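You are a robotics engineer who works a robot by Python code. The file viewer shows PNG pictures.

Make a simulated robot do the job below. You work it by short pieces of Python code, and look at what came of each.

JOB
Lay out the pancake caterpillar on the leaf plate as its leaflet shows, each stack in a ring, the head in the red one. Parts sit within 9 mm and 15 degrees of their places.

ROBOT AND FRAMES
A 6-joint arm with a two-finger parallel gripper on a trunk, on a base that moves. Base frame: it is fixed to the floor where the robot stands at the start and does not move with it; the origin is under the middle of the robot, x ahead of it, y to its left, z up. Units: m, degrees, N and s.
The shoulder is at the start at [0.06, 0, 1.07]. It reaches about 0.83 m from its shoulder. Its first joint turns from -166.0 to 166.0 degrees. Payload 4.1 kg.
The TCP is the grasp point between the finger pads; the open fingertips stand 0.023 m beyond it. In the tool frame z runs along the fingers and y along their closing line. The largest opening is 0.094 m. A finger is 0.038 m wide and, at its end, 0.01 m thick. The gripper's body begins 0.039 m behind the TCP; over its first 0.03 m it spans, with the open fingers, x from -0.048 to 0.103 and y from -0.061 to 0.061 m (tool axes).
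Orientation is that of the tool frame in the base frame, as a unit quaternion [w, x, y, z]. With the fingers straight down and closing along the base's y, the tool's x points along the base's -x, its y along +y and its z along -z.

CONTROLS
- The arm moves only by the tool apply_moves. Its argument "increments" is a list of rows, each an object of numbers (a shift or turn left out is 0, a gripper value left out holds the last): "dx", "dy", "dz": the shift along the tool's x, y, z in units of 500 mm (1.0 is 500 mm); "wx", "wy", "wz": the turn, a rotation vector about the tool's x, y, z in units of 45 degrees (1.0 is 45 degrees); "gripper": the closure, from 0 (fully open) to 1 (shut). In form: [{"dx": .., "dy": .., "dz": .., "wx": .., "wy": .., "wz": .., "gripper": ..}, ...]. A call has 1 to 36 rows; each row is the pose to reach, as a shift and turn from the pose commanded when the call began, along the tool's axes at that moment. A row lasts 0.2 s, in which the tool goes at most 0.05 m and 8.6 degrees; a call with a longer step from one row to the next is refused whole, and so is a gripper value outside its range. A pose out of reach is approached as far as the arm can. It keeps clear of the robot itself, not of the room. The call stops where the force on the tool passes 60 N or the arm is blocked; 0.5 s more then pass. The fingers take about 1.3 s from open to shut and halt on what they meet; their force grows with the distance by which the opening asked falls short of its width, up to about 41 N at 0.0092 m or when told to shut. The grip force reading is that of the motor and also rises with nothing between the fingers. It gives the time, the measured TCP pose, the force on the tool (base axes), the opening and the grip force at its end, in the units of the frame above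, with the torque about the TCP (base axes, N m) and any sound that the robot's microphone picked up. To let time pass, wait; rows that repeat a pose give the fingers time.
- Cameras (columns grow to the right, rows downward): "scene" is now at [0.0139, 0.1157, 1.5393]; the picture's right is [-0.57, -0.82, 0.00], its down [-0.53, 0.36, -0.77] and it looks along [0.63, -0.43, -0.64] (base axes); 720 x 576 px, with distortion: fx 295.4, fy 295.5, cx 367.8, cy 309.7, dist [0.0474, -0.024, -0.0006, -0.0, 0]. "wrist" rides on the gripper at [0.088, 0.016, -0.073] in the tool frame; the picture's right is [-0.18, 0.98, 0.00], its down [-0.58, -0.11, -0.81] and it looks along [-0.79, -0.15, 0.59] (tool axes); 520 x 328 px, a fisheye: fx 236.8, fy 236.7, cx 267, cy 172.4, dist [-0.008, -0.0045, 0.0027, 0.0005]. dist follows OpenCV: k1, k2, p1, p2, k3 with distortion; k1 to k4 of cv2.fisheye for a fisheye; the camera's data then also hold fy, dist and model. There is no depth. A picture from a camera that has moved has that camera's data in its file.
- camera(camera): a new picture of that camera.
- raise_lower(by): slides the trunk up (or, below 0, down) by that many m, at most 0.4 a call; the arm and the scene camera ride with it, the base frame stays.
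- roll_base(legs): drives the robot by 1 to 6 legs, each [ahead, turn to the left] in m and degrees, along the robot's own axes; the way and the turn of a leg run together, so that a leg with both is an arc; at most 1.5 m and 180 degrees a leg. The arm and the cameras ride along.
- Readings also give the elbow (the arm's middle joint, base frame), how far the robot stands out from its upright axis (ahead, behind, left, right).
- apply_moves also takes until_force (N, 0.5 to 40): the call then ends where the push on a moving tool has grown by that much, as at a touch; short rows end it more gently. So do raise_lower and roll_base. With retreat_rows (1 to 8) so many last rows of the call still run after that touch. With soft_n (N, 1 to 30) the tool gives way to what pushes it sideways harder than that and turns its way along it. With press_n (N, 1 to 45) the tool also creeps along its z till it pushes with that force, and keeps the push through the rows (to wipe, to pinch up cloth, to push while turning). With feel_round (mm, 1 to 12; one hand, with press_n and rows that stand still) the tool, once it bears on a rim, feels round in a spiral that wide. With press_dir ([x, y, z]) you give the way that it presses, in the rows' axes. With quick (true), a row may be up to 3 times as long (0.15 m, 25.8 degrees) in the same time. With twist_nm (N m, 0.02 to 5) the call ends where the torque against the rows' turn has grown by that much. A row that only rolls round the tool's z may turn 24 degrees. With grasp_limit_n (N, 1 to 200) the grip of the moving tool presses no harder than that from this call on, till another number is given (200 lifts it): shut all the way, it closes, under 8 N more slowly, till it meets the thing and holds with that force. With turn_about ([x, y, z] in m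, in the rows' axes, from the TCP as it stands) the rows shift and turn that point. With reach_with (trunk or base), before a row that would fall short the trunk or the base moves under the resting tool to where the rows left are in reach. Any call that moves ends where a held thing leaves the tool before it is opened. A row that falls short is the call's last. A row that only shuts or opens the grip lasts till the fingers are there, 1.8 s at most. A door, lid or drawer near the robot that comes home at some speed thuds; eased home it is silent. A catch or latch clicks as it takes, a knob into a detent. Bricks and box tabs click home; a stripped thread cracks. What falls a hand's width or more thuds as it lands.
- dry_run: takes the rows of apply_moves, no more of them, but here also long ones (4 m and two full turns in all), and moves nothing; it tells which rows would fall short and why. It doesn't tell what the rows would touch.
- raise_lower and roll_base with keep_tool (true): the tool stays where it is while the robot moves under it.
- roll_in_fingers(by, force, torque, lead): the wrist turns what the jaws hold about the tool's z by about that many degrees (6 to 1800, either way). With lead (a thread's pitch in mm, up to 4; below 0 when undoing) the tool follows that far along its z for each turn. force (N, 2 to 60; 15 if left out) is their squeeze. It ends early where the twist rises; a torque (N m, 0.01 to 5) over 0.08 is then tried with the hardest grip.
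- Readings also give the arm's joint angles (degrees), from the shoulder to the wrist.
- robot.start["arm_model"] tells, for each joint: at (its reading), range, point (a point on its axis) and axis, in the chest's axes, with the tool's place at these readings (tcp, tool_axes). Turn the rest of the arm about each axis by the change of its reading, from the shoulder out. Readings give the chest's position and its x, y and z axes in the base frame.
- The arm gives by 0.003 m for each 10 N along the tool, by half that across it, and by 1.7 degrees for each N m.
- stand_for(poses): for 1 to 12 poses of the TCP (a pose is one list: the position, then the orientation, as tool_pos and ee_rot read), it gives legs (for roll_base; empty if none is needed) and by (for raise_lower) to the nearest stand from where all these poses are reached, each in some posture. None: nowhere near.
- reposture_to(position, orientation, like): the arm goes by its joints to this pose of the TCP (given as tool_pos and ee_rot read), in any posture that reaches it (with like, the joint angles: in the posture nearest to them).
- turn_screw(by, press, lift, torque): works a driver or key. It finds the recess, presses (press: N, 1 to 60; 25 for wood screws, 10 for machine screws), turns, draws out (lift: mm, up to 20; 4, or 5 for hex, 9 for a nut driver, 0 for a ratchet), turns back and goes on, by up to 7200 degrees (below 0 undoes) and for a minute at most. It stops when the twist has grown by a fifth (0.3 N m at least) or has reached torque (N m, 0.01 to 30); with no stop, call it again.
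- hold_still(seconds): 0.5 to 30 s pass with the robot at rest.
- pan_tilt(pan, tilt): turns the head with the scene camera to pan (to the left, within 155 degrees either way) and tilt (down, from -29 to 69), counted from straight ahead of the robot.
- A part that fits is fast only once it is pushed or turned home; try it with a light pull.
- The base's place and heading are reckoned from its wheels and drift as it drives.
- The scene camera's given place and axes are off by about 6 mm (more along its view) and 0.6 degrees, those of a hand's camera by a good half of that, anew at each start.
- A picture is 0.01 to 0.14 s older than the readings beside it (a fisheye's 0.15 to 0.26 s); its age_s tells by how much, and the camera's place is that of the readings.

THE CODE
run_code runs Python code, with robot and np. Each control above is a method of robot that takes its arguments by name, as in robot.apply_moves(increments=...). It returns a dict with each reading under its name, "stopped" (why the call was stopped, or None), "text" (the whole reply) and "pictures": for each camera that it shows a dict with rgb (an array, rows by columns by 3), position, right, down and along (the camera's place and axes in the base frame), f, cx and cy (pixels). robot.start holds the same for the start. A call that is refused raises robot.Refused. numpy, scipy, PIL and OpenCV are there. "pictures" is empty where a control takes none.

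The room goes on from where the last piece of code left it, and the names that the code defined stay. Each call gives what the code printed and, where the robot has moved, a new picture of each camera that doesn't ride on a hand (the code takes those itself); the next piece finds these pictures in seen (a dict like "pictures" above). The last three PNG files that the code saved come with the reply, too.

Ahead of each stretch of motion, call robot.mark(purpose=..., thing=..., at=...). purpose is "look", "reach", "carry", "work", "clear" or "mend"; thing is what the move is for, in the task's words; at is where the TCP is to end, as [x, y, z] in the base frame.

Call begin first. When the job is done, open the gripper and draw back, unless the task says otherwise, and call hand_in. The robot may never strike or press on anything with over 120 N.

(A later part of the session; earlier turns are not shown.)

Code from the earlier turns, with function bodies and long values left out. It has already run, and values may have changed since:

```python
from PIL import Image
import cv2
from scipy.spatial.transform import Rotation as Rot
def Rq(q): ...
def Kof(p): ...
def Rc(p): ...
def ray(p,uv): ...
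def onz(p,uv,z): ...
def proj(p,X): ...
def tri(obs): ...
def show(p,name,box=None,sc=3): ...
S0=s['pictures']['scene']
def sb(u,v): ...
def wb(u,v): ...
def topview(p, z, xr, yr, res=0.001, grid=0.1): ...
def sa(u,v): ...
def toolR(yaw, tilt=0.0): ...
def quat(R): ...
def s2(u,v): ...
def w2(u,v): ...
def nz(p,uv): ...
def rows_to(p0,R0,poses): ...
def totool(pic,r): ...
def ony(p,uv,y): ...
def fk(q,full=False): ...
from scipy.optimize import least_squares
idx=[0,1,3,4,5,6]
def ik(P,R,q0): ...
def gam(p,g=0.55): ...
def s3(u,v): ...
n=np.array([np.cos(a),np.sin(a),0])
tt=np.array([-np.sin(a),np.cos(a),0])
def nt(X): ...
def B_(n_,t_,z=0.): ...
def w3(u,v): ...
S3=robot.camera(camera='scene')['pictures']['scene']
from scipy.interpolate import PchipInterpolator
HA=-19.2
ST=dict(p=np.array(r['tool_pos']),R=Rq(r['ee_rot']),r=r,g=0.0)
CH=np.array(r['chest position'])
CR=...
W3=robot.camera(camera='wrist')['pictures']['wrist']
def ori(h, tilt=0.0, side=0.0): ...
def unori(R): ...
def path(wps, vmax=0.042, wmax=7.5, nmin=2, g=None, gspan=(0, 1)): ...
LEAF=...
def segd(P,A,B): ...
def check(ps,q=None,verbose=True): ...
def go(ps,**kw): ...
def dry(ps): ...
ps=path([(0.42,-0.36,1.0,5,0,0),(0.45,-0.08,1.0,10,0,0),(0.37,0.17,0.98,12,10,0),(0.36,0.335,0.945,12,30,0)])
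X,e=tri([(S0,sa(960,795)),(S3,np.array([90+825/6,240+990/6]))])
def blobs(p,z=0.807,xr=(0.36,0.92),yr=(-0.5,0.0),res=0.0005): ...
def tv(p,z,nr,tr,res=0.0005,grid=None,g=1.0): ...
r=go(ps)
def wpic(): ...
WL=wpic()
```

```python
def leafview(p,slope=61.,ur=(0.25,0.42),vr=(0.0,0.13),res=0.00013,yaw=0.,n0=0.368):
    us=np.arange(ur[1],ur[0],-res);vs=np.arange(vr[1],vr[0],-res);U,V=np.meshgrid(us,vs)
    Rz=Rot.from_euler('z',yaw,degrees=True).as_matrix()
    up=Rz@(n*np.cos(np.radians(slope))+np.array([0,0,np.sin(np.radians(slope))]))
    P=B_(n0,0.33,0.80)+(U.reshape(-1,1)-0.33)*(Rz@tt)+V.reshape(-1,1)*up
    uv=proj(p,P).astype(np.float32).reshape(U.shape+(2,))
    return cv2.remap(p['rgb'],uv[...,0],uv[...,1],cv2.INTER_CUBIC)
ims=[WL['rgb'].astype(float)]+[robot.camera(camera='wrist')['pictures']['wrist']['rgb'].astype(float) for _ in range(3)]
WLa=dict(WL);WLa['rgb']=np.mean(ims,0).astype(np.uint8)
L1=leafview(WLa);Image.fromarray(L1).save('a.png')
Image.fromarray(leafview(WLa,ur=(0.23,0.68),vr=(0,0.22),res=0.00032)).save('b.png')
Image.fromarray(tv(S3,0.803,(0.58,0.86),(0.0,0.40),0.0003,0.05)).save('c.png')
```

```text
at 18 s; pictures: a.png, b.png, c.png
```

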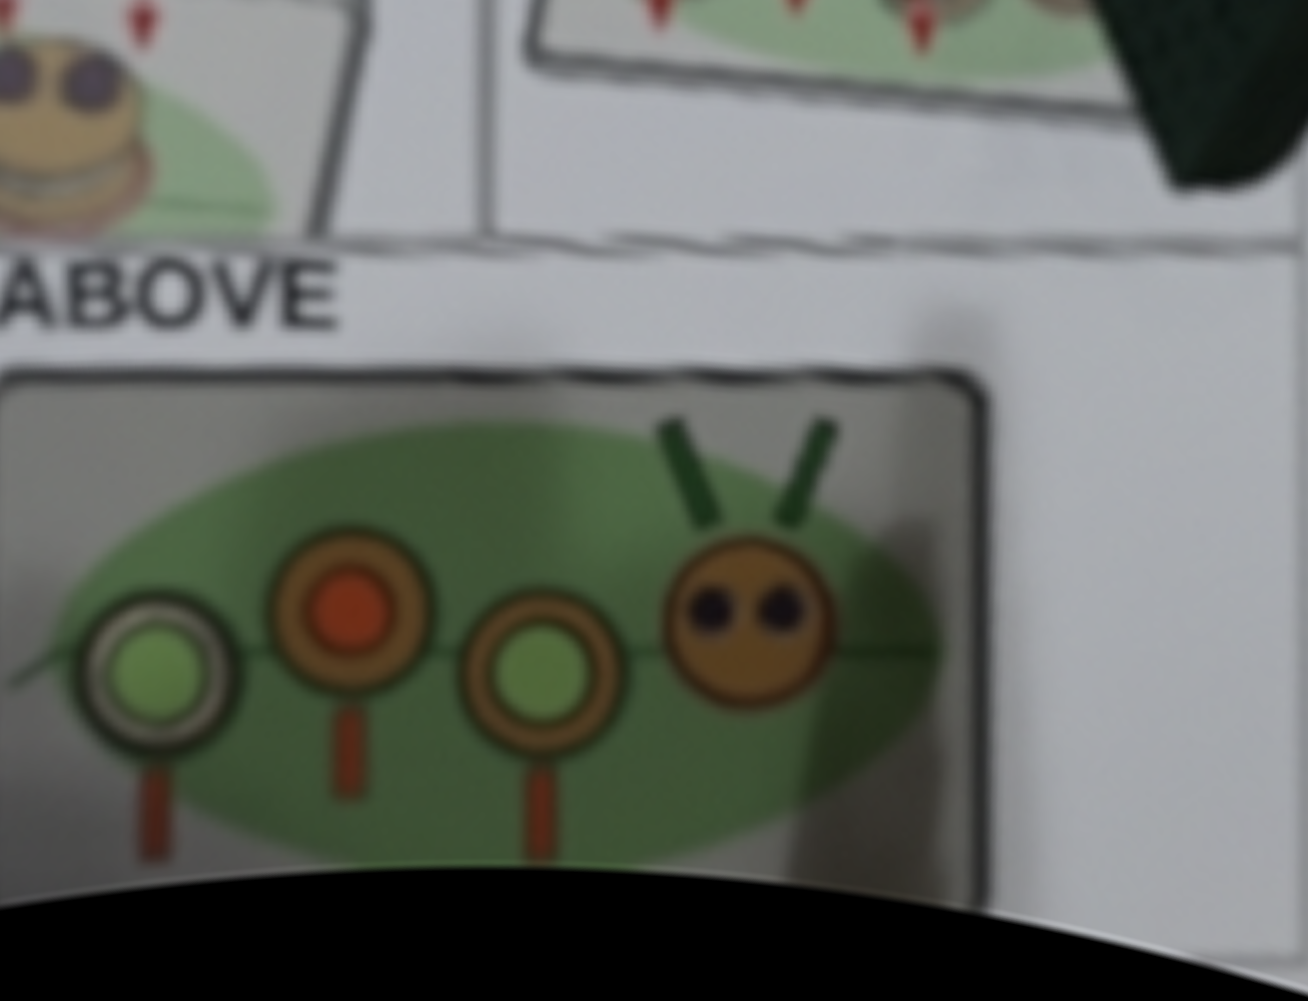

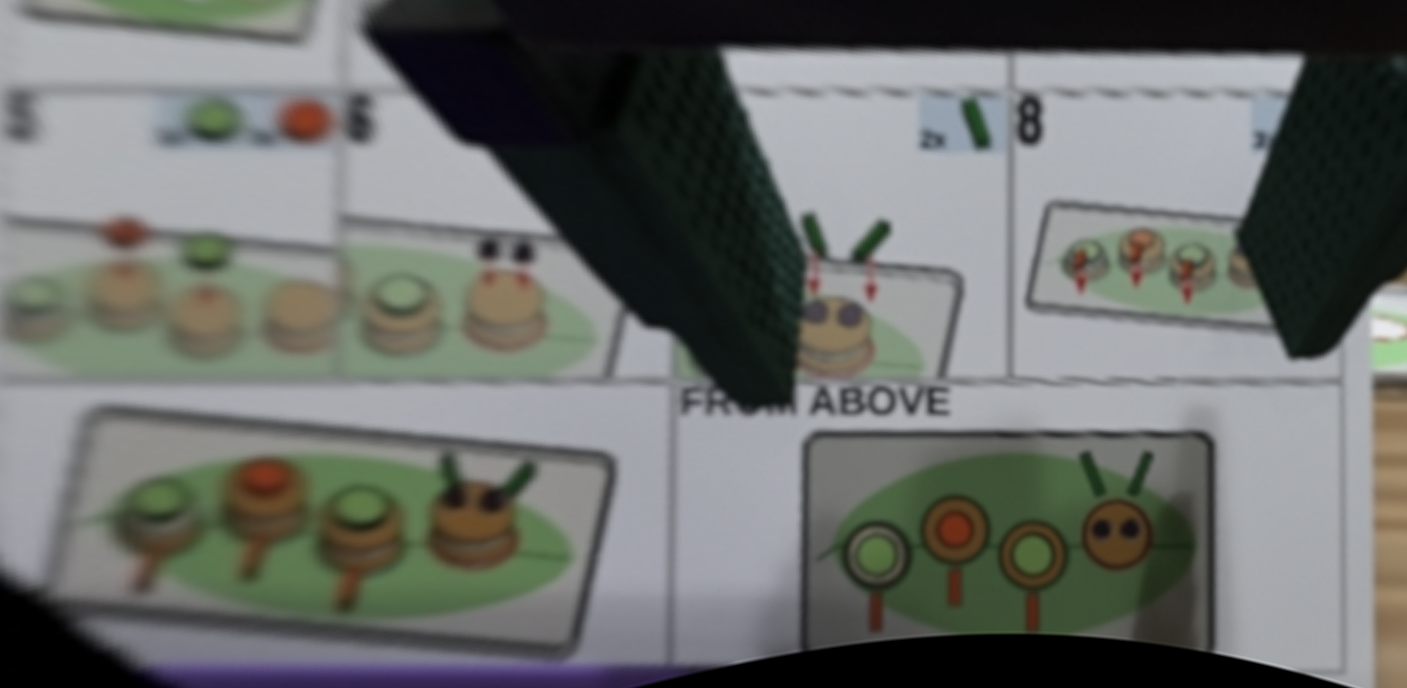

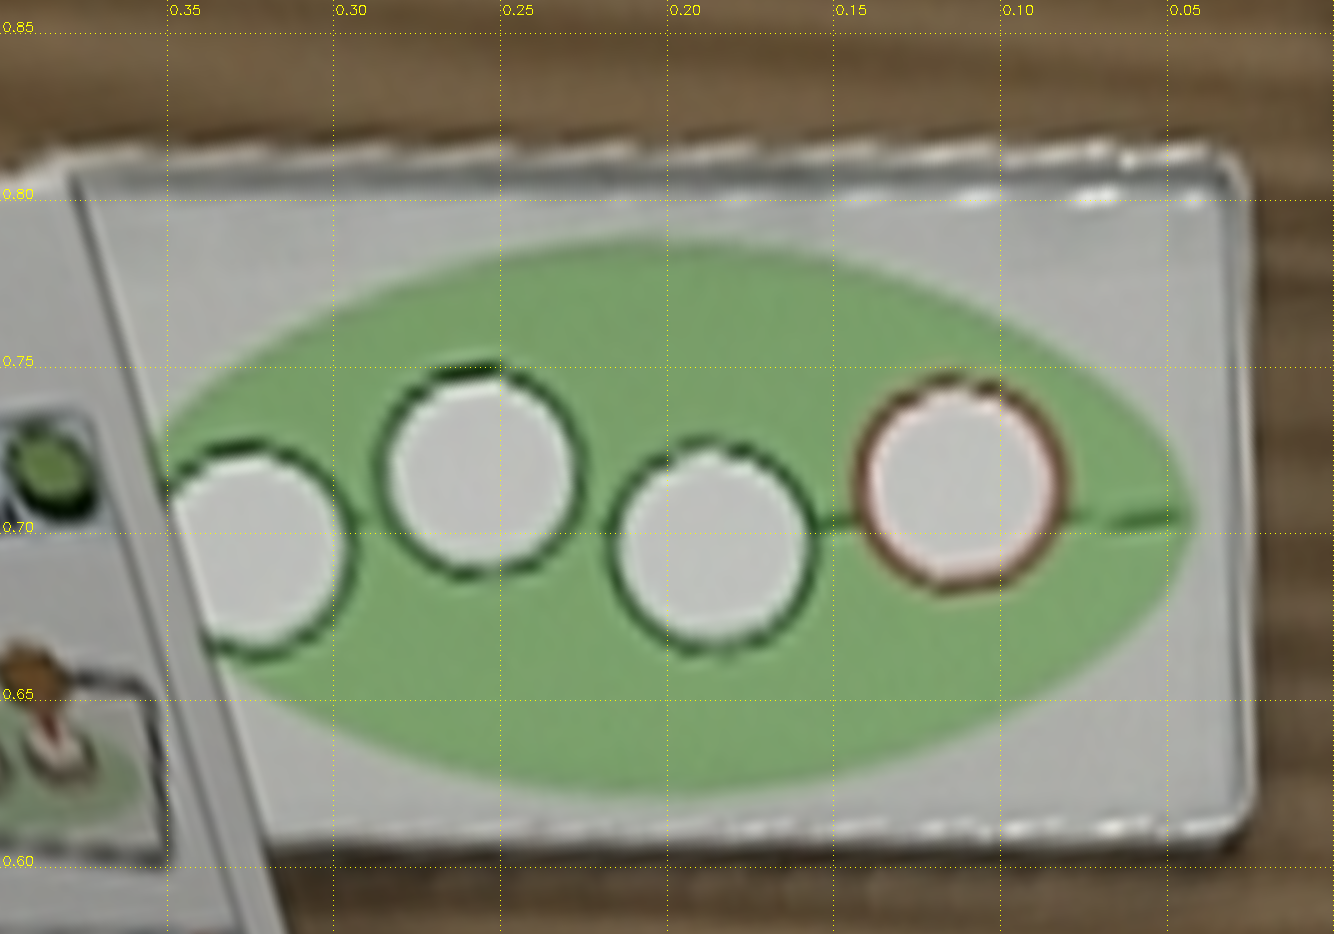

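```python
ps=path([(0.365,0.18,0.975,18,12,0),(0.48,0.02,0.95,32,0,0)])
check(ps)
robot.mark(purpose="reach",thing="pancake",at=[float(v) for v in B_(0.57,-0.114,0.826)])
r=go(ps)
WA=wpic()
show(gam(WA,0.8)[::-1,::-1],'a.png',sc=2.7)
```

```text
rows 11 qmin [-73.  -3. 106. -36.  44. -10.] qmax [-22.  21. 129.   0.  52.  85.] err 0.00 leaflet: forearm 0.213 tool 0.078 cam 0.191; cam z 0.972
t 20.5 at [0.4802 0.0205 0.9489] [32.1  0.1 -0.2] dev mm [ 0.2  0.5 -1.1] F [0.1, 0.5, 0.3] gap 0.094 0.0 chest z 0.9999
at 20 s; pictures: scene, a.png
```

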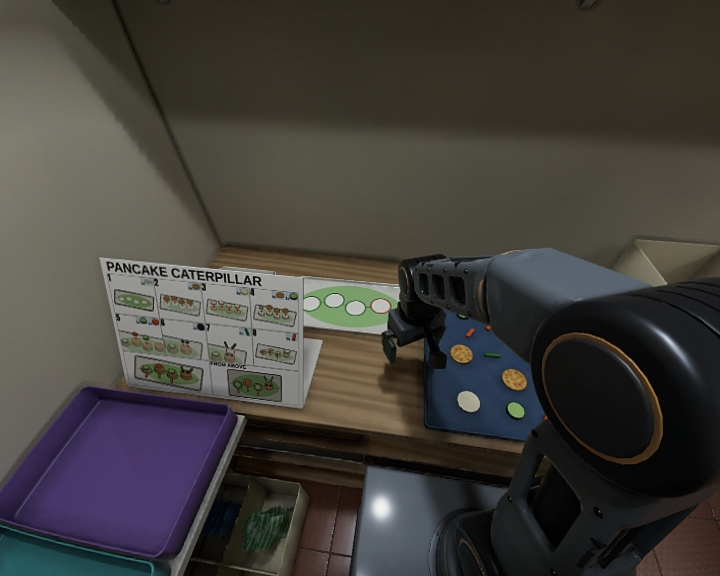

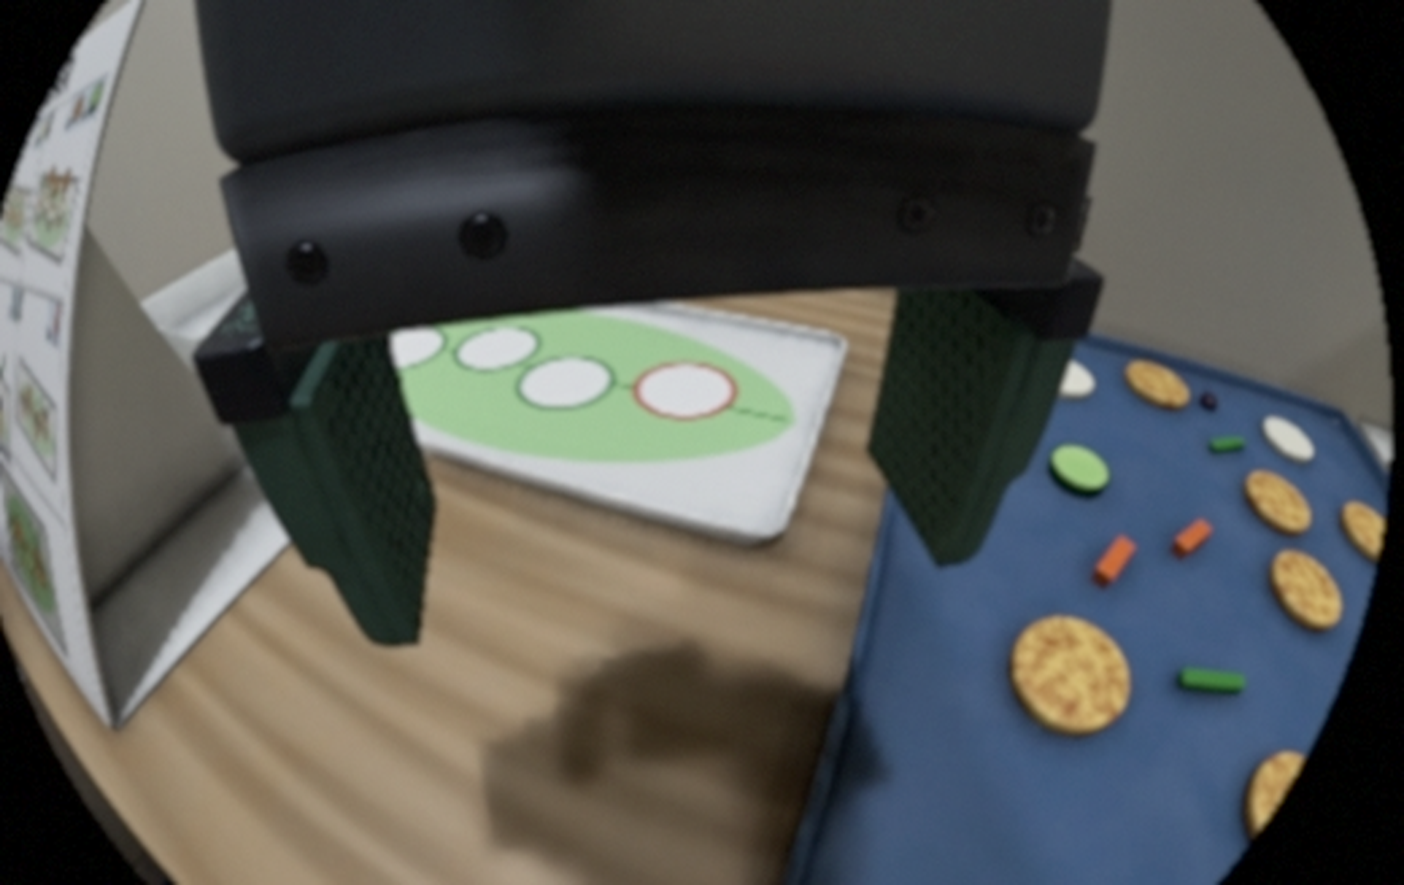

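```python
def G(gap): return float(np.clip(1-gap/0.094,0,1))
ps=path([(0.569,-0.108,0.875,45,0,0)],g=G(0.074))
r=go(ps)
WB=wpic()
show(gam(WB,0.8)[::-1,::-1],'a.png',sc=2.7)
Image.fromarray(np.hstack([tv(WA,0.807,(0.48,0.92),(-0.32,0.36),0.001,0.05),tv(WB,0.807,(0.48,0.92),(-0.32,0.36),0.001,0.05)])).save('b.png')
```

```text
t 22.2 at [ 0.5681 -0.1076  0.8737] [45.  -0.3  0.1] dev mm [-0.9  0.4 -1.3] F [0.5, -0.6, -0.1] gap 0.0739 0.1 chest z 0.9999
at 22 s; pictures: scene, a.png, b.png
```

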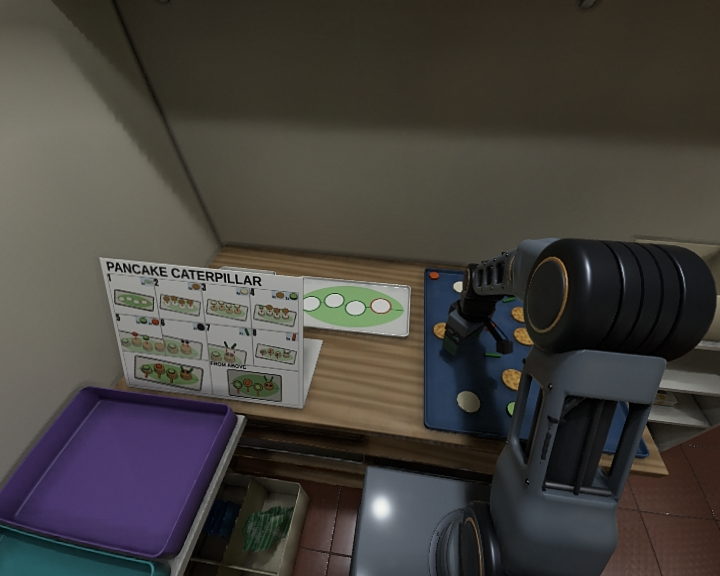

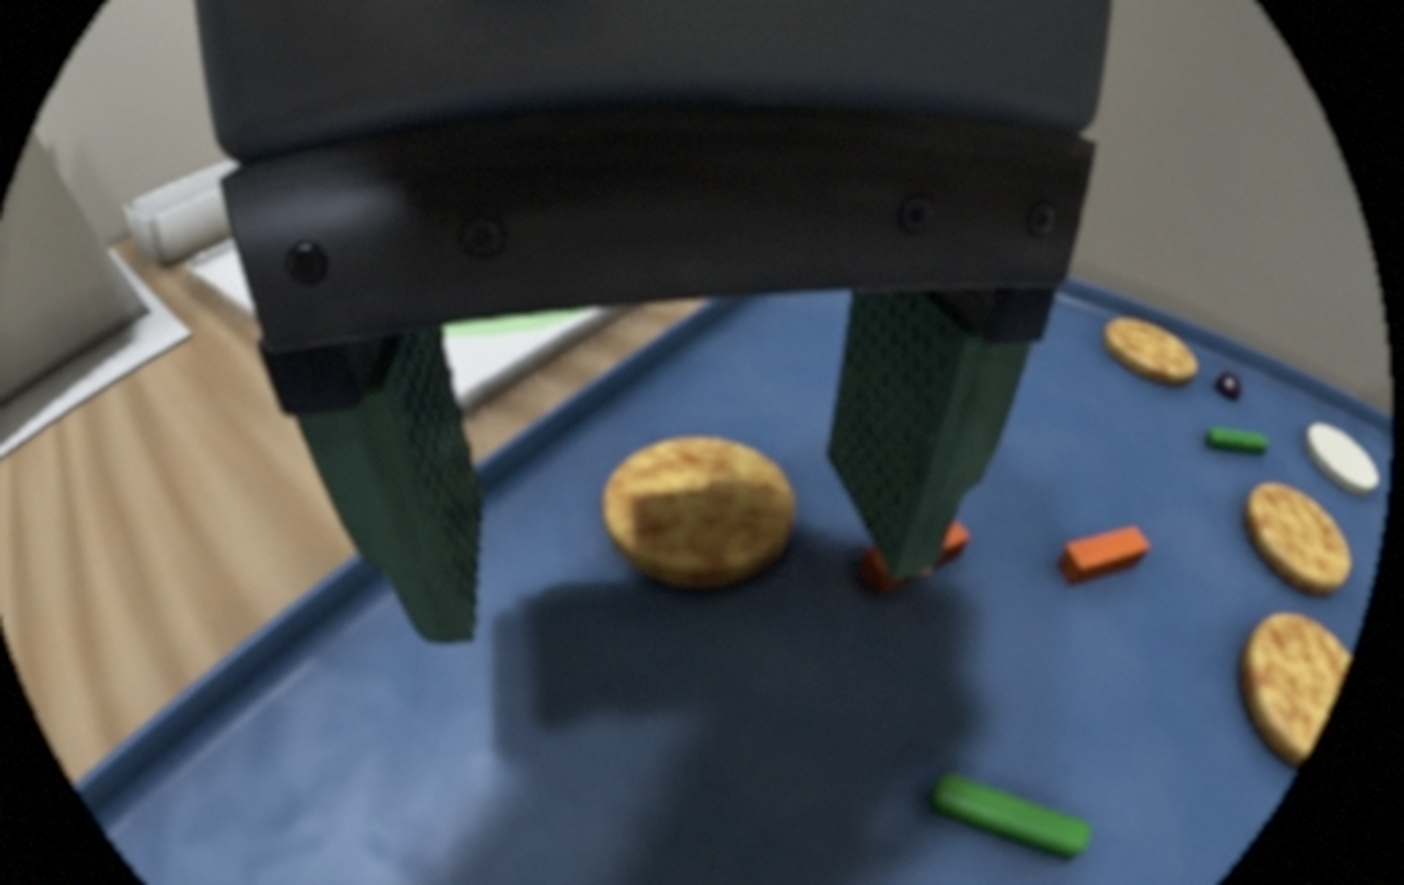

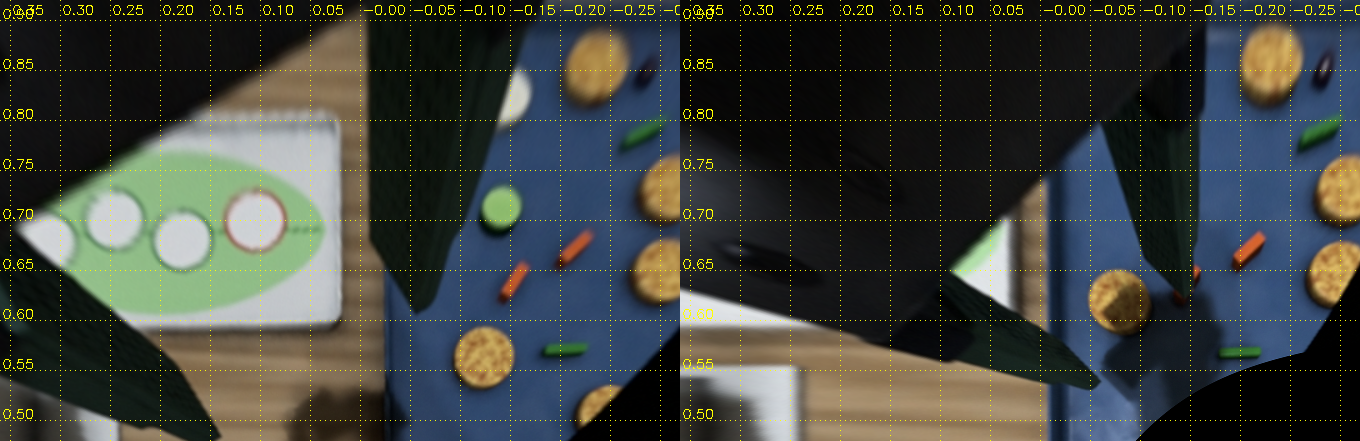

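```python
WB2=wpic()
print('change',np.abs(WB2['rgb'].astype(float)-WB['rgb']).mean())
from scipy import ndimage as ndi
W3['tp']=np.array([0.0309,-0.5632,0.9887]);W3['tR']=Rq([-0.001,0.169,0.986,0.001])
def feat(im):
    im=im.astype(float);return (im[...,0]+im[...,1]-2*im[...,2])/(im.sum(-1)+30)
def blob(p,c,z,half=0.055,res=0.0005,thr=-0.07,f=feat,ret=False):
    im=tv(p,z,(c[0]-half,c[0]+half),(c[1]-half,c[1]+half),res)
    m=ndi.gaussian_filter(f(im),1.2)>thr; m=ndi.binary_opening(m,iterations=2); m=ndi.binary_fill_holes(m)
    lab,k=ndi.label(m)
    if k==0: return None
    h=im.shape[0]/2
    cs=np.array(ndi.center_of_mass(m,lab,range(1,k+1)));ar=ndi.sum(m,lab,range(1,k+1))
    d=np.linalg.norm(cs-h,axis=1)+1e3*(ar<150);i=np.argmin(d);mm=lab==i+1
    edge=mm[0].any() or mm[-1].any() or mm[:,0].any() or mm[:,-1].any()
    yy,xx=np.nonzero(mm);P=np.c_[c[0]+half-yy*res,c[1]+half-xx*res]
    w,v=np.linalg.eigh(np.cov(P.T));ang=(np.degrees(np.arctan2(v[1,1],v[0,1]))+90)%180-90
    o=dict(c=P.mean(0),d=4*np.sqrt(w[::-1]),ang=ang,edge=edge)
    if ret:
        v_=im.copy();v_[mm^ndi.binary_erosion(mm)]=(255,0,255);o['im']=v_
    return o
PARTS=dict(P1=(0.57,-0.114),P2=(0.512,-0.235),P3=(0.652,-0.288),P4=(0.732,-0.296),P5=(0.724,-0.395),P6=(0.465,-0.364),P7=(0.852,-0.223),
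 W1=(0.44,-0.12),W2=(0.616,-0.383),W3=(0.824,-0.351),W4=(0.826,-0.133),G1=(0.434,-0.223),G2=(0.715,-0.131),T=(0.872,-0.048),
 C1=(0.644,-0.143),C2=(0.674,-0.201),C3=(0.417,-0.283),A1=(0.576,-0.193),A2=(0.787,-0.269),B1=(0.48,-0.43),B2=(0.848,-0.273))
PICS=dict(S3=S3,W3=W3,WL=WL,WA=WA,WB=WB2)
rowsim=[];MEAS={}
for pn,p in PICS.items():
    row=[]
    for k,c in PARTS.items():
        o=blob(p,c,0.804,ret=True);MEAS[pn,k]=o
        im=cv2.resize(o['im'],(128,128),interpolation=cv2.INTER_AREA) if o else np.zeros((128,128,3),np.uint8)
        cv2.putText(im,pn+' '+k,(2,12),0,0.45,(255,255,0),1);row.append(im)
    row.append(row[-1]*0);rowsim+= [np.hstack(row[:11]),np.hstack(row[11:])]
Image.fromarray(np.vstack(rowsim)).save('a.png')
```

```text
change 5.460592557848655
at 22 s; pictures: a.png
```

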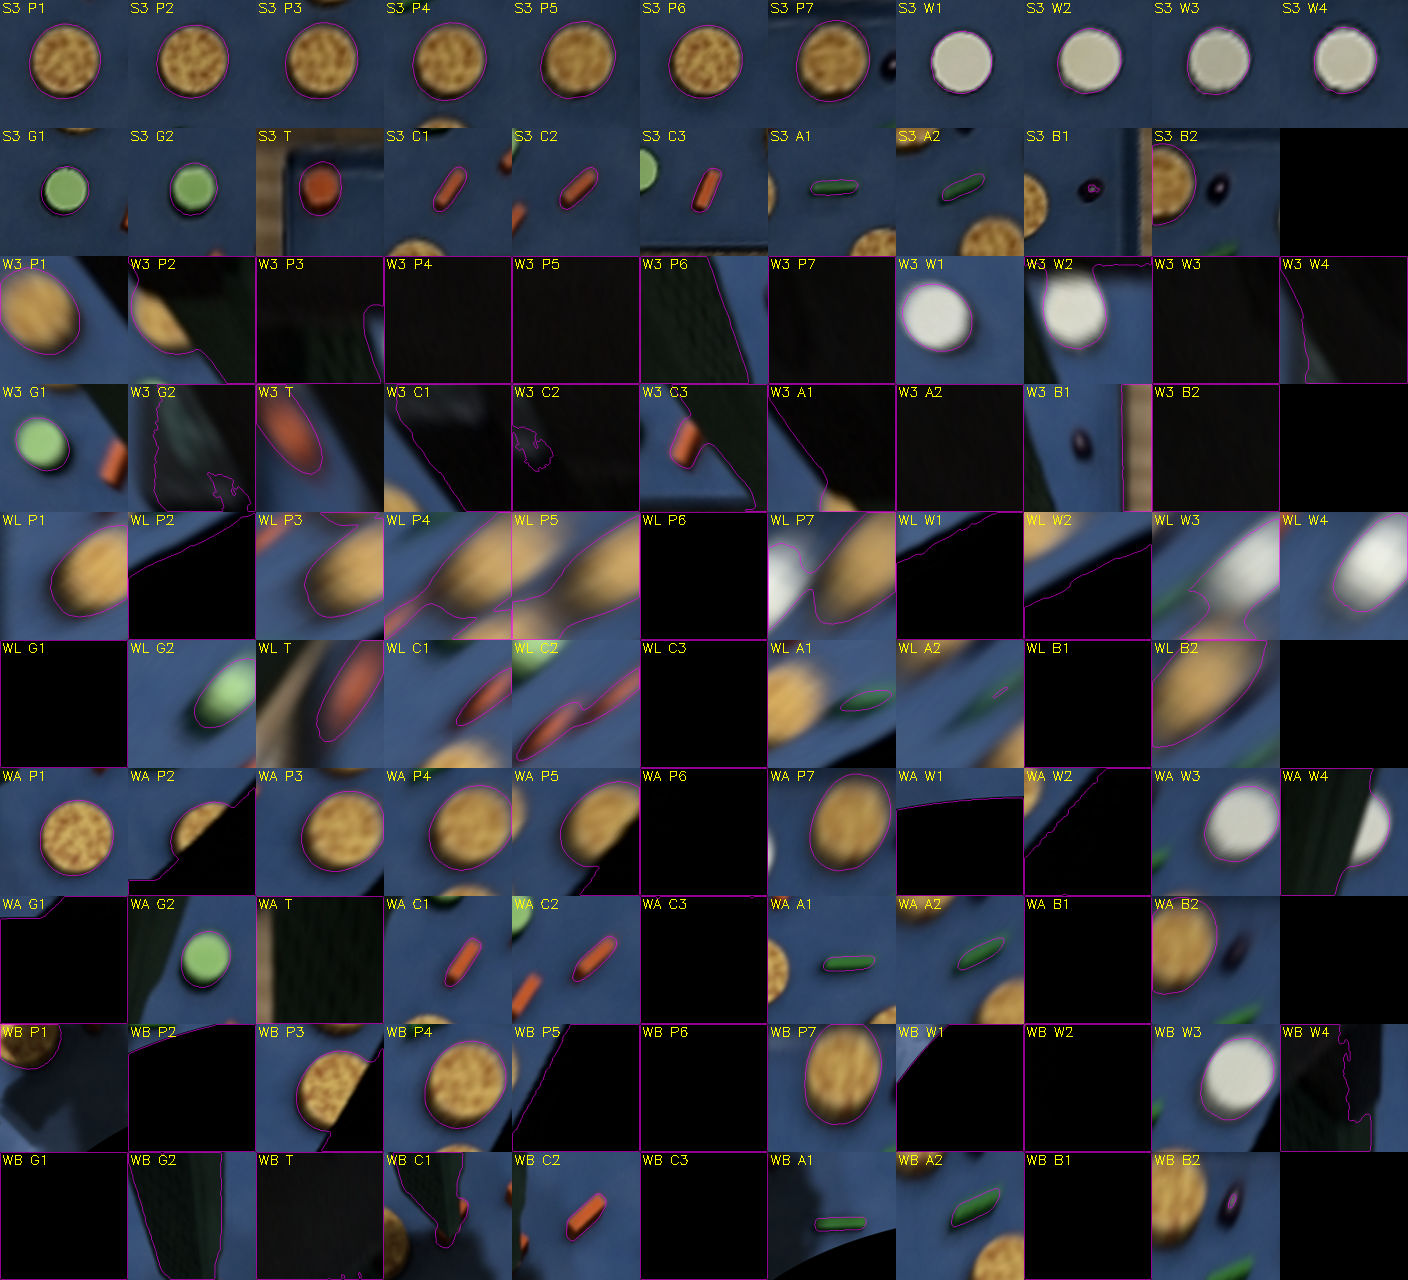

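```python
show(gam(WB2,0.8)[::-1,::-1],'a.png',sc=2.7)
good=dict(S3=[k for k in PARTS if k[0]!='B'],W3=['P1','W1','G1'],WL=['P1','G2','W4','A1'],WA=['P1','P3','P4','P7','W3','G2','C1','C2','A1','A2'],WB=['P4','P7','W3','C2','A1','A2'])
OBS=[]
def addobs(pn,k,c,z=0.804,**kw):
    p=PICS[pn];o=blob(p,c,z,**kw);o=blob(p,o['c'],z,**kw)
    OBS.append((pn,k,proj(p,B_(*o['c'],z))[0]));return o
for pn,ks in good.items():
    for k in ks: addobs(pn,k,PARTS[k],half=0.065)
RINGS=dict(R1=(0.695,0.3245),R2=(0.7185,0.2555),R3=(0.6955,0.186),R4=(0.7145,0.112))
def fring(im):
    im=im.astype(float);sat=(im.max(-1)-im.min(-1))/(im.max(-1)+1);return 0.14-sat
for pn,ks in dict(S3=['R2','R3','R4'],WA=['R2','R3','R4']).items():
    for k in ks:
        o=addobs(pn,k,np.array(RINGS[k])-(0.008 if pn=='WA' else 0),z=0.80,f=fring,thr=0,half=0.045);print(pn,k,o)
def fl(u,v): return np.array([519-(u/2.7-.5),327-(v/2.7-.5)])
FING=[(0.094,+1,0,fl(419,642)),(0.094,+1,1,fl(436,502)),(0.094,-1,0,fl(939,564)),(0.094,-1,1,fl(867,448)),
      (0.0739,+1,0,fl(474,638)),(0.0739,+1,1,fl(483,497)),(0.0739,-1,0,fl(894,576)),(0.0739,-1,1,fl(828,456))]
def corr(p,e):
    q=dict(p);R=Rc(p);R2=R@Rot.from_rotvec(e[:3],degrees=True).as_matrix()
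    q['position']=np.array(p['position'])+R@e[3:6]/1000;q['right'],q['down'],q['along']=R2.T;return q
WT=totool(WB,dict(ee_rot=ST['r']['ee_rot'],tool_pos=ST['r']['tool_pos']));print(WT['position'])
def bundle(extra=None,verbose=True):
    keys=sorted({k for _,k,_ in OBS});ALL={**PARTS,**RINGS}
    def f(x):
        ew,es=x[:6],x[6:12];zt,zr=x[12:14];fg=x[14:18];P=x[18:].reshape(-1,2)
        cams={pn:corr(p,es if p['model']!='fisheye' else ew) for pn,p in PICS.items()}
        res=[]
        for pn,k,uv in OBS:
            res+=list((proj(cams[pn],B_(*P[keys.index(k)],zr if k[0]=='R' else zt))[0]-uv)/(0.7 if pn in('W3','WL') else 0.45))
        c=corr(WT,ew)
        for gp,sg,far,uv in FING:
            res+=list((proj(c,[(-1 if far else 1)*fg[0]+fg[3],sg*(gp/2+fg[1]),fg[2]])[0]-uv)/0.8)
        res+=list(ew/np.array([.35]*3+[3.5]*3))+list(es/np.array([.6]*3+[5,5,8]))+[(fg[0]-0.0185)/0.001,fg[1]/0.002,(fg[2]-0.023)/0.001,fg[3]/0.0005,(zt-zr-0.004)/0.004]
        if extra: res+=extra(zt,zr)
        return np.array(res)
    x0=np.r_[np.zeros(12),0.804,0.80,0.0185,0,0.023,0,np.array([ALL[k] for k in keys]).ravel()]
    r=least_squares(f,x0,loss='soft_l1',x_scale=np.r_[[.3]*3,[3]*3,[.3]*3,[3]*3,np.full(len(x0)-12,0.003)])
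    x=r.x;sd=np.sqrt(np.diag(np.linalg.inv(r.jac.T@r.jac)))
    if verbose:
        print('wrist',x[:6],sd[:6]);print('scene',x[6:12]);print('z',x[12:14],sd[12:14],'finger',x[14:18])
        rr=r.fun[:2*len(OBS)].reshape(-1,2);print('rms',np.sqrt((rr**2).mean()),[(OBS[i][:2],rr[i].round(1)) for i in range(len(OBS)) if np.abs(rr[i]).max()>2]);print('fing',r.fun[2*len(OBS):2*len(OBS)+2*len(FING)].round(1))
    return x[:6],x[6:12],x[12:14],dict(zip(keys,x[18:].reshape(-1,2)))
EW,ES,ZZ,POS=bundle();print(POS)
```

```text
S3 R2 {'c': array([0.7211, 0.2567]), 'd': array([0.0552, 0.0546]), 'ang': np.float64(7.032984301403104), 'edge': np.False_}
S3 R3 {'c': array([0.6988, 0.1868]), 'd': array([0.0552, 0.0551]), 'ang': np.float64(79.34292678196073), 'edge': np.False_}
S3 R4 {'c': array([0.7178, 0.1125]), 'd': array([0.0541, 0.0524]), 'ang': np.float64(9.474203063742095), 'edge': np.False_}
WA R2 {'c': array([0.7107, 0.2545]), 'd': array([0.0592, 0.0561]), 'ang': np.float64(22.70288272397451), 'edge': np.False_}
WA R3 {'c': array([0.6892, 0.1843]), 'd': array([0.0579, 0.0566]), 'ang': np.float64(8.213501252514845), 'edge': np.False_}
WA R4 {'c': array([0.7096, 0.109 ]), 'd': array([0.0595, 0.0554]), 'ang': np.float64(16.987074350312298), 'edge': np.False_}
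[ 0.0863  0.0166 -0.0719]
wrist [ 0.0627 -0.004   0.1397 -1.5679 -2.0472  8.3021] [0.1548 0.0959 0.0795 0.2865 0.9781 1.8479]
scene [-0.5454  0.3954 -0.254   0.8248  2.1556 10.0961]
z [0.8107 0.8022] [0.0017 0.0037] finger [ 0.0178  0.0004  0.0226 -0.0002]
rms 0.468615988183862 [(('WL', 'W4'), array([2.2, 0.1]))]
fing [ 0.1 -0.1 -0.1  0.2 -0.2 -0.4 -0.5 -0.7 -0.4 -0.1  0.4  0.1  0.3  0.3
  0.3  0.4]
{'A1': array([ 0.5673, -0.194 ]), 'A2': array([ 0.771 , -0.2684]), 'C1': array([ 0.6314, -0.1456]), 'C2': array([ 0.6614, -0.2024]), 'C3': array([ 0.4111, -0.2833]), 'G1': array([ 0.4268, -0.2232]), 'G2': array([ 0.7003, -0.1334]), 'P1': array([ 0.5595, -0.1167]), 'P2': array([ 0.5037, -0.2345]), 'P3': array([ 0.6405, -0.2876]), 'P4': array([ 0.7171, -0.2942]), 'P5': array([ 0.711 , -0.3919]), 'P6': array([ 0.4583, -0.3622]), 'P7': array([ 0.8337, -0.2231]), 'R2': array([0.7042, 0.2445]), 'R3': array([0.6832, 0.1769]), 'R4': array([0.7024, 0.1045]), 'T': array([ 0.8504, -0.0517]), 'W1': array([ 0.4325, -0.1226]), 'W2': array([ 0.6054, -0.3798]), 'W3': array([ 0.8055, -0.3476]), 'W4': array([ 0.8058, -0.1352])}
at 22 s; pictures: a.png
```

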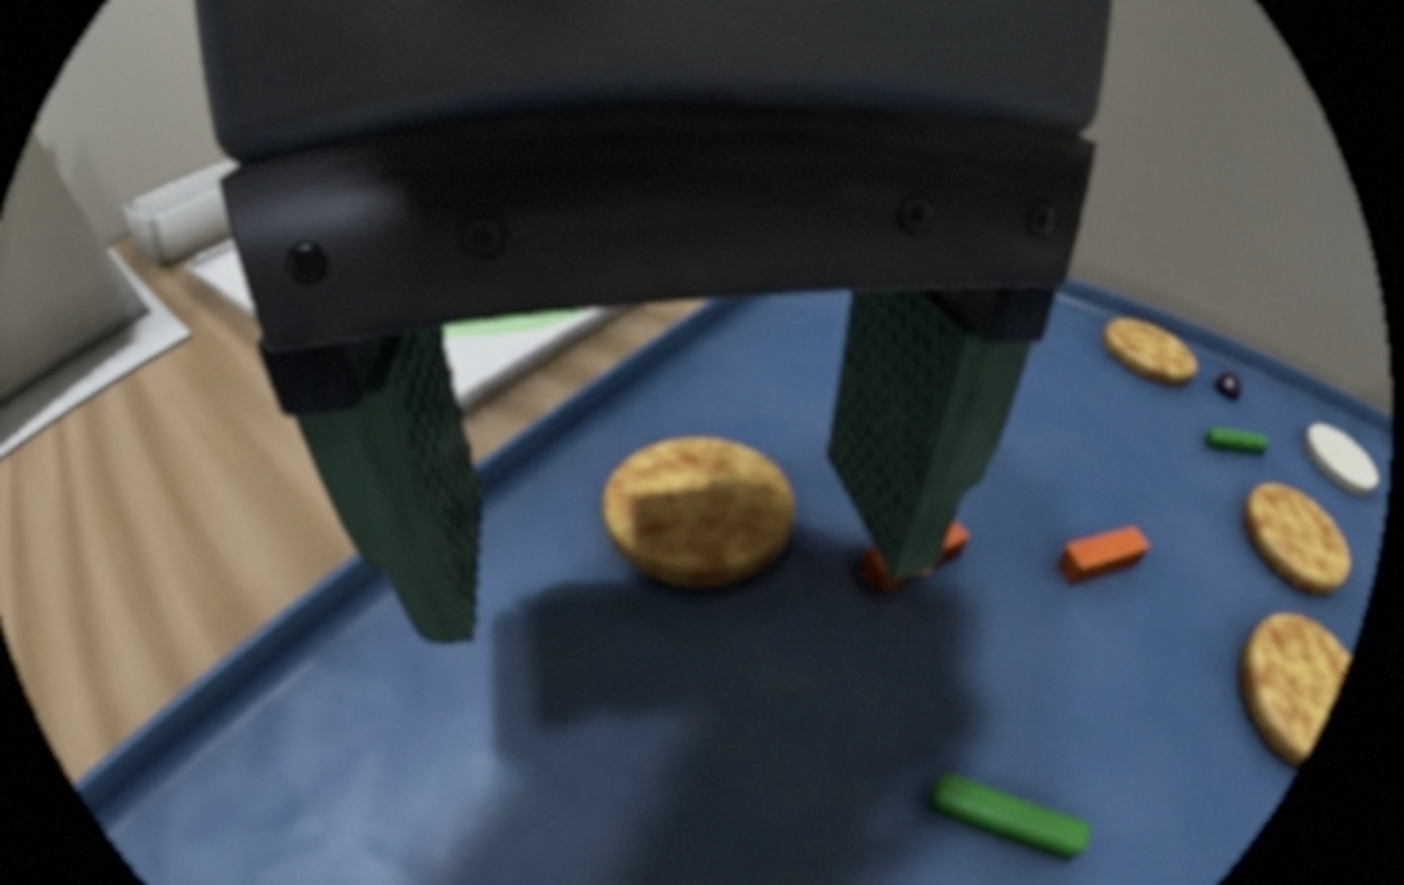

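```python
def cw(p): return corr(p,EW)
def cs(p): return corr(p,ES)
ZT=0.806
o=blob(cw(WB2),(0.612,-0.08),0.8105,half=0.045);print(o)
o2=blob(cw(WA),POS['P1'],0.8105,half=0.045);print(o2)
Image.fromarray(tv(cw(WB2),0.808,(0.52,0.72),(-0.24,0.02),0.00022,0.02,0.7)).save('a.png')
Image.fromarray(tv(cs(S3),0.809,(0.34,0.94),(-0.5,0.4),0.00065,0.05,0.8)).save('b.png')
```

```text
{'c': array([ 0.6141, -0.0838]), 'd': array([0.0649, 0.0572]), 'ang': np.float64(37.090735181284145), 'edge': np.False_}
{'c': array([ 0.5596, -0.117 ]), 'd': array([0.0627, 0.0583]), 'ang': np.float64(-35.60879221882456), 'edge': np.False_}
at 22 s; pictures: a.png, b.png
```

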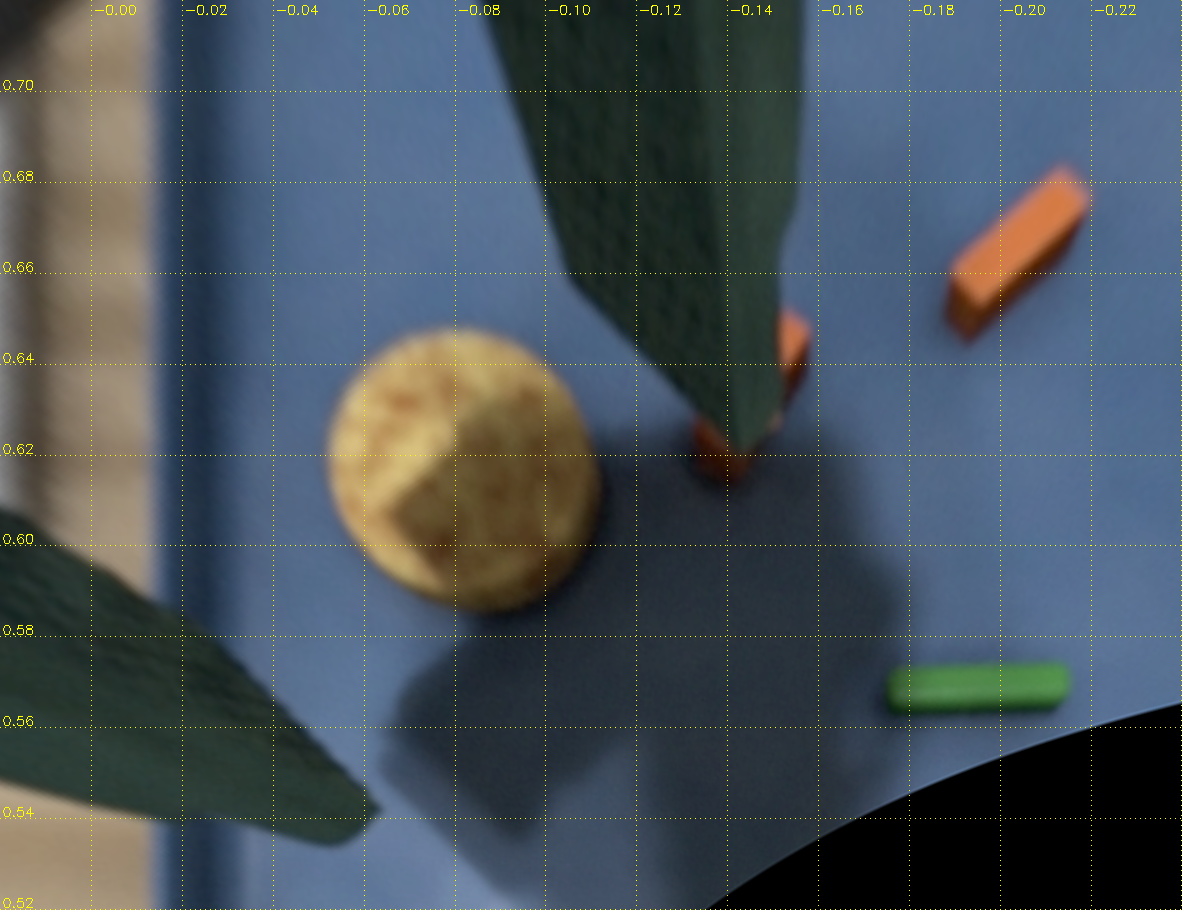

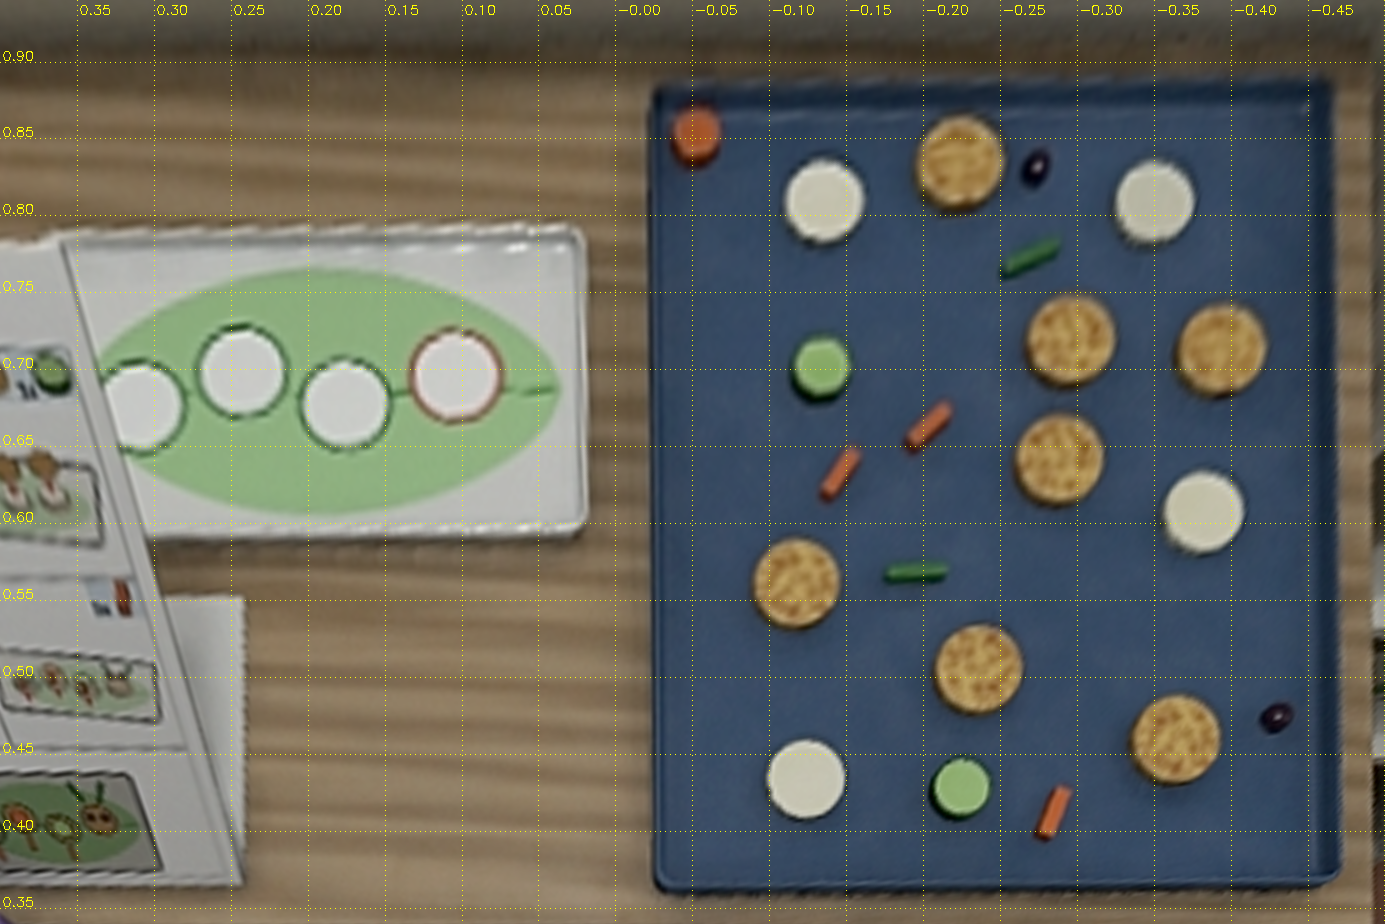

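```python
c=o['c']
robot.mark(purpose="reach",thing="pancake",at=[float(v) for v in B_(*c,0.83)])
ps=path([(c[0]-0.003,c[1]-0.001,0.860,73,0,0),(c[0],c[1],0.840,75,0,0)],vmax=0.03)
r=go(ps)
def line(dz,step=0.002):
    k=int(np.ceil(abs(dz)/step));return [(ST['p']+np.array([0,0,dz*(i+1)/k]),ST['R'],None) for i in range(k)]
r=go(line(-0.018,0.0015),until_force=2.5)
print(r['text'])
WC=wpic();show(gam(WC,0.7)[::-1,::-1],'a.png',sc=2.7)
```

```text
t 24.2 at [ 0.6131 -0.0819  0.8393] [75.2 -0.3 -0.2] dev mm [-1.   1.9 -0.7] F [-0.4, 0.5, -0.5] gap 0.0739 0.0 chest z 0.9999
STOP stopped in row 3: the force on the tool changed by as much as was asked; the commanded pose now lies on the row's line, as far along as the tool got 
t 25.3 at [ 0.6141 -0.0828  0.8363] [75.1 -0.2 -0.3] dev mm [0. 0. 0.] F [-0.5, -0.8, 0.3] gap 0.0739 0.1 chest z 0.9999
time: 25.3
tool_pos: [0.5527, -0.2802, 0.8363]
ee_rot: [0.0, -0.469, 0.883, -0.003]
wrist_force: [-0.5, -0.8, 0.3]
moment: [0.0, 0.01, 0.02]
finger_gap: 0.0739
grasp_force: 0.1
joint angles: [-3.7, 35.4, 0.0, 101.1, -0.4, 43.4, -71.3]
elbow: [0.3027, -0.2122, 1.2334]
joints allow a turn about the tool's z of: [240.0, -100.0]
trunk travel left (down, up): [-0.43, 0.16]
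robot x, y, heading: [0.0443, -0.1346, -19.6]
stands out: [0.583, 0.263, 0.288, 0.268]
chest position: [0.0443, -0.1338, 0.9999]
chest axes: [[0.9433, -0.3319, 0.0], [0.3319, 0.9433, -0.0001], [0.0, 0.0001, 1.0]]
head pan, tilt: [8.0, 48.0]
stopped in row 3: the force on the tool changed by as much as was asked; the commanded pose now lies on the row's line, as far along as the tool got
at 25 s; pictures: scene, a.png
```

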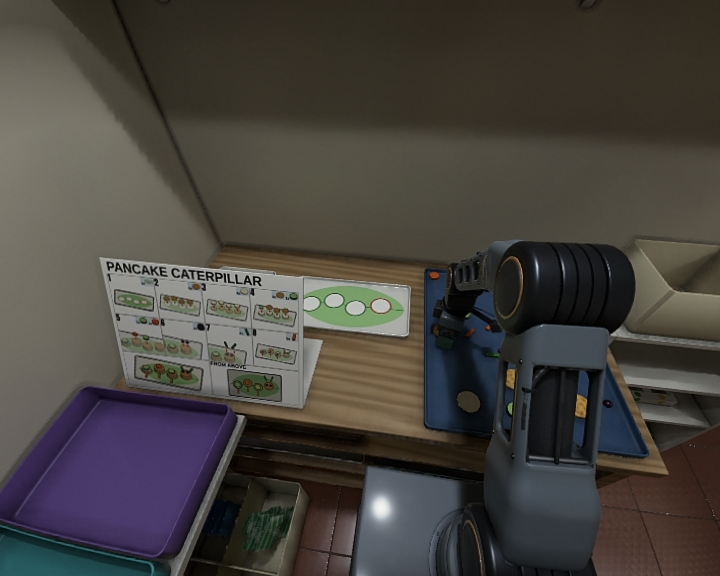

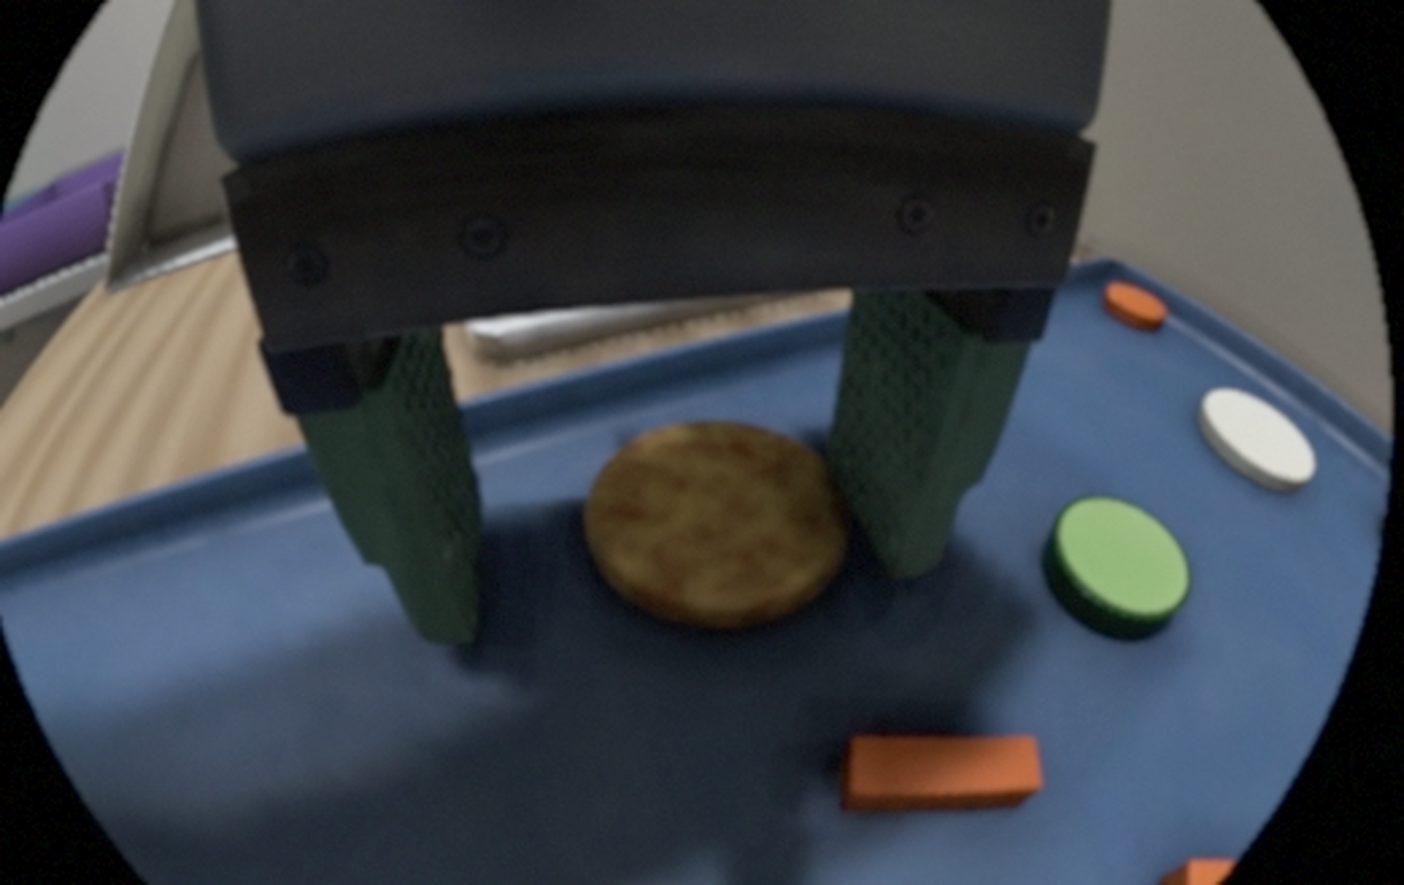

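```python
PICS['WC']=WC
for z in (0.806,0.8105,0.815):
    print(z,blob(cw(WC),POS['G2'],z,half=0.045)['c'],blob(cw(WC),POS['C1'],z,half=0.04),blob(cw(WC),POS['W4'],z,half=0.06)['c'])
def fwarm(im):
    im=im.astype(float);return (im[...,0]-im[...,2])/(im.sum(-1)+30)
o=blob(cw(WC),c,0.8105,half=0.045,f=fwarm,thr=0.03,ret=True);print(o['c'],o['d'])
def tips(p,gap):
    return np.array([p['tp']+p['tR']@np.array([x,sg*y,0.023]) for sg in(1,-1) for x,y in((0.018,gap/2),(-0.018,gap/2),(-0.018,gap/2+0.01),(0.018,gap/2+0.01))])
im=tv(cw(WC),0.8105,(0.55,0.74),(-0.19,-0.01),0.0002,0.02,0.6)
for q in nt(tips(WC,0.074)): cv2.circle(im,(int((-0.01-q[1])/0.0002),int((0.74-q[0])/0.0002)),4,(255,0,255),-1)
Image.fromarray(im).save('a.png')
print(proj(cw(WC),tips(WC,0.074)),fl(474,638),fl(894,576))
```

```text
0.806 [ 0.7056 -0.1321] {'c': array([ 0.6335, -0.1444]), 'd': array([0.0412, 0.0172]), 'ang': np.float64(-33.27209221816227), 'edge': np.False_} [ 0.8159 -0.1348]
0.8105 [ 0.6998 -0.1333] {'c': array([ 0.631, -0.145]), 'd': array([0.0394, 0.0164]), 'ang': np.float64(-33.29565041635624), 'edge': np.False_} [ 0.805  -0.1358]
0.815 [ 0.694  -0.1345] {'c': array([ 0.6285, -0.1456]), 'd': array([0.0377, 0.0157]), 'ang': np.float64(-33.32514355467026), 'edge': np.False_} [ 0.7941 -0.1369]
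[ 0.6276 -0.0761] [0.061  0.0559]
[[341.8116  89.3577]
 [339.6275 141.9   ]
 [356.3572 140.137 ]
 [362.1111  87.8474]
 [190.4614 112.6194]
 [214.5857 157.5283]
 [199.7263 159.6709]
 [173.6079 116.5384]] [343.9444  91.2037] [188.3889 114.1667]
at 25 s; pictures: a.png
```

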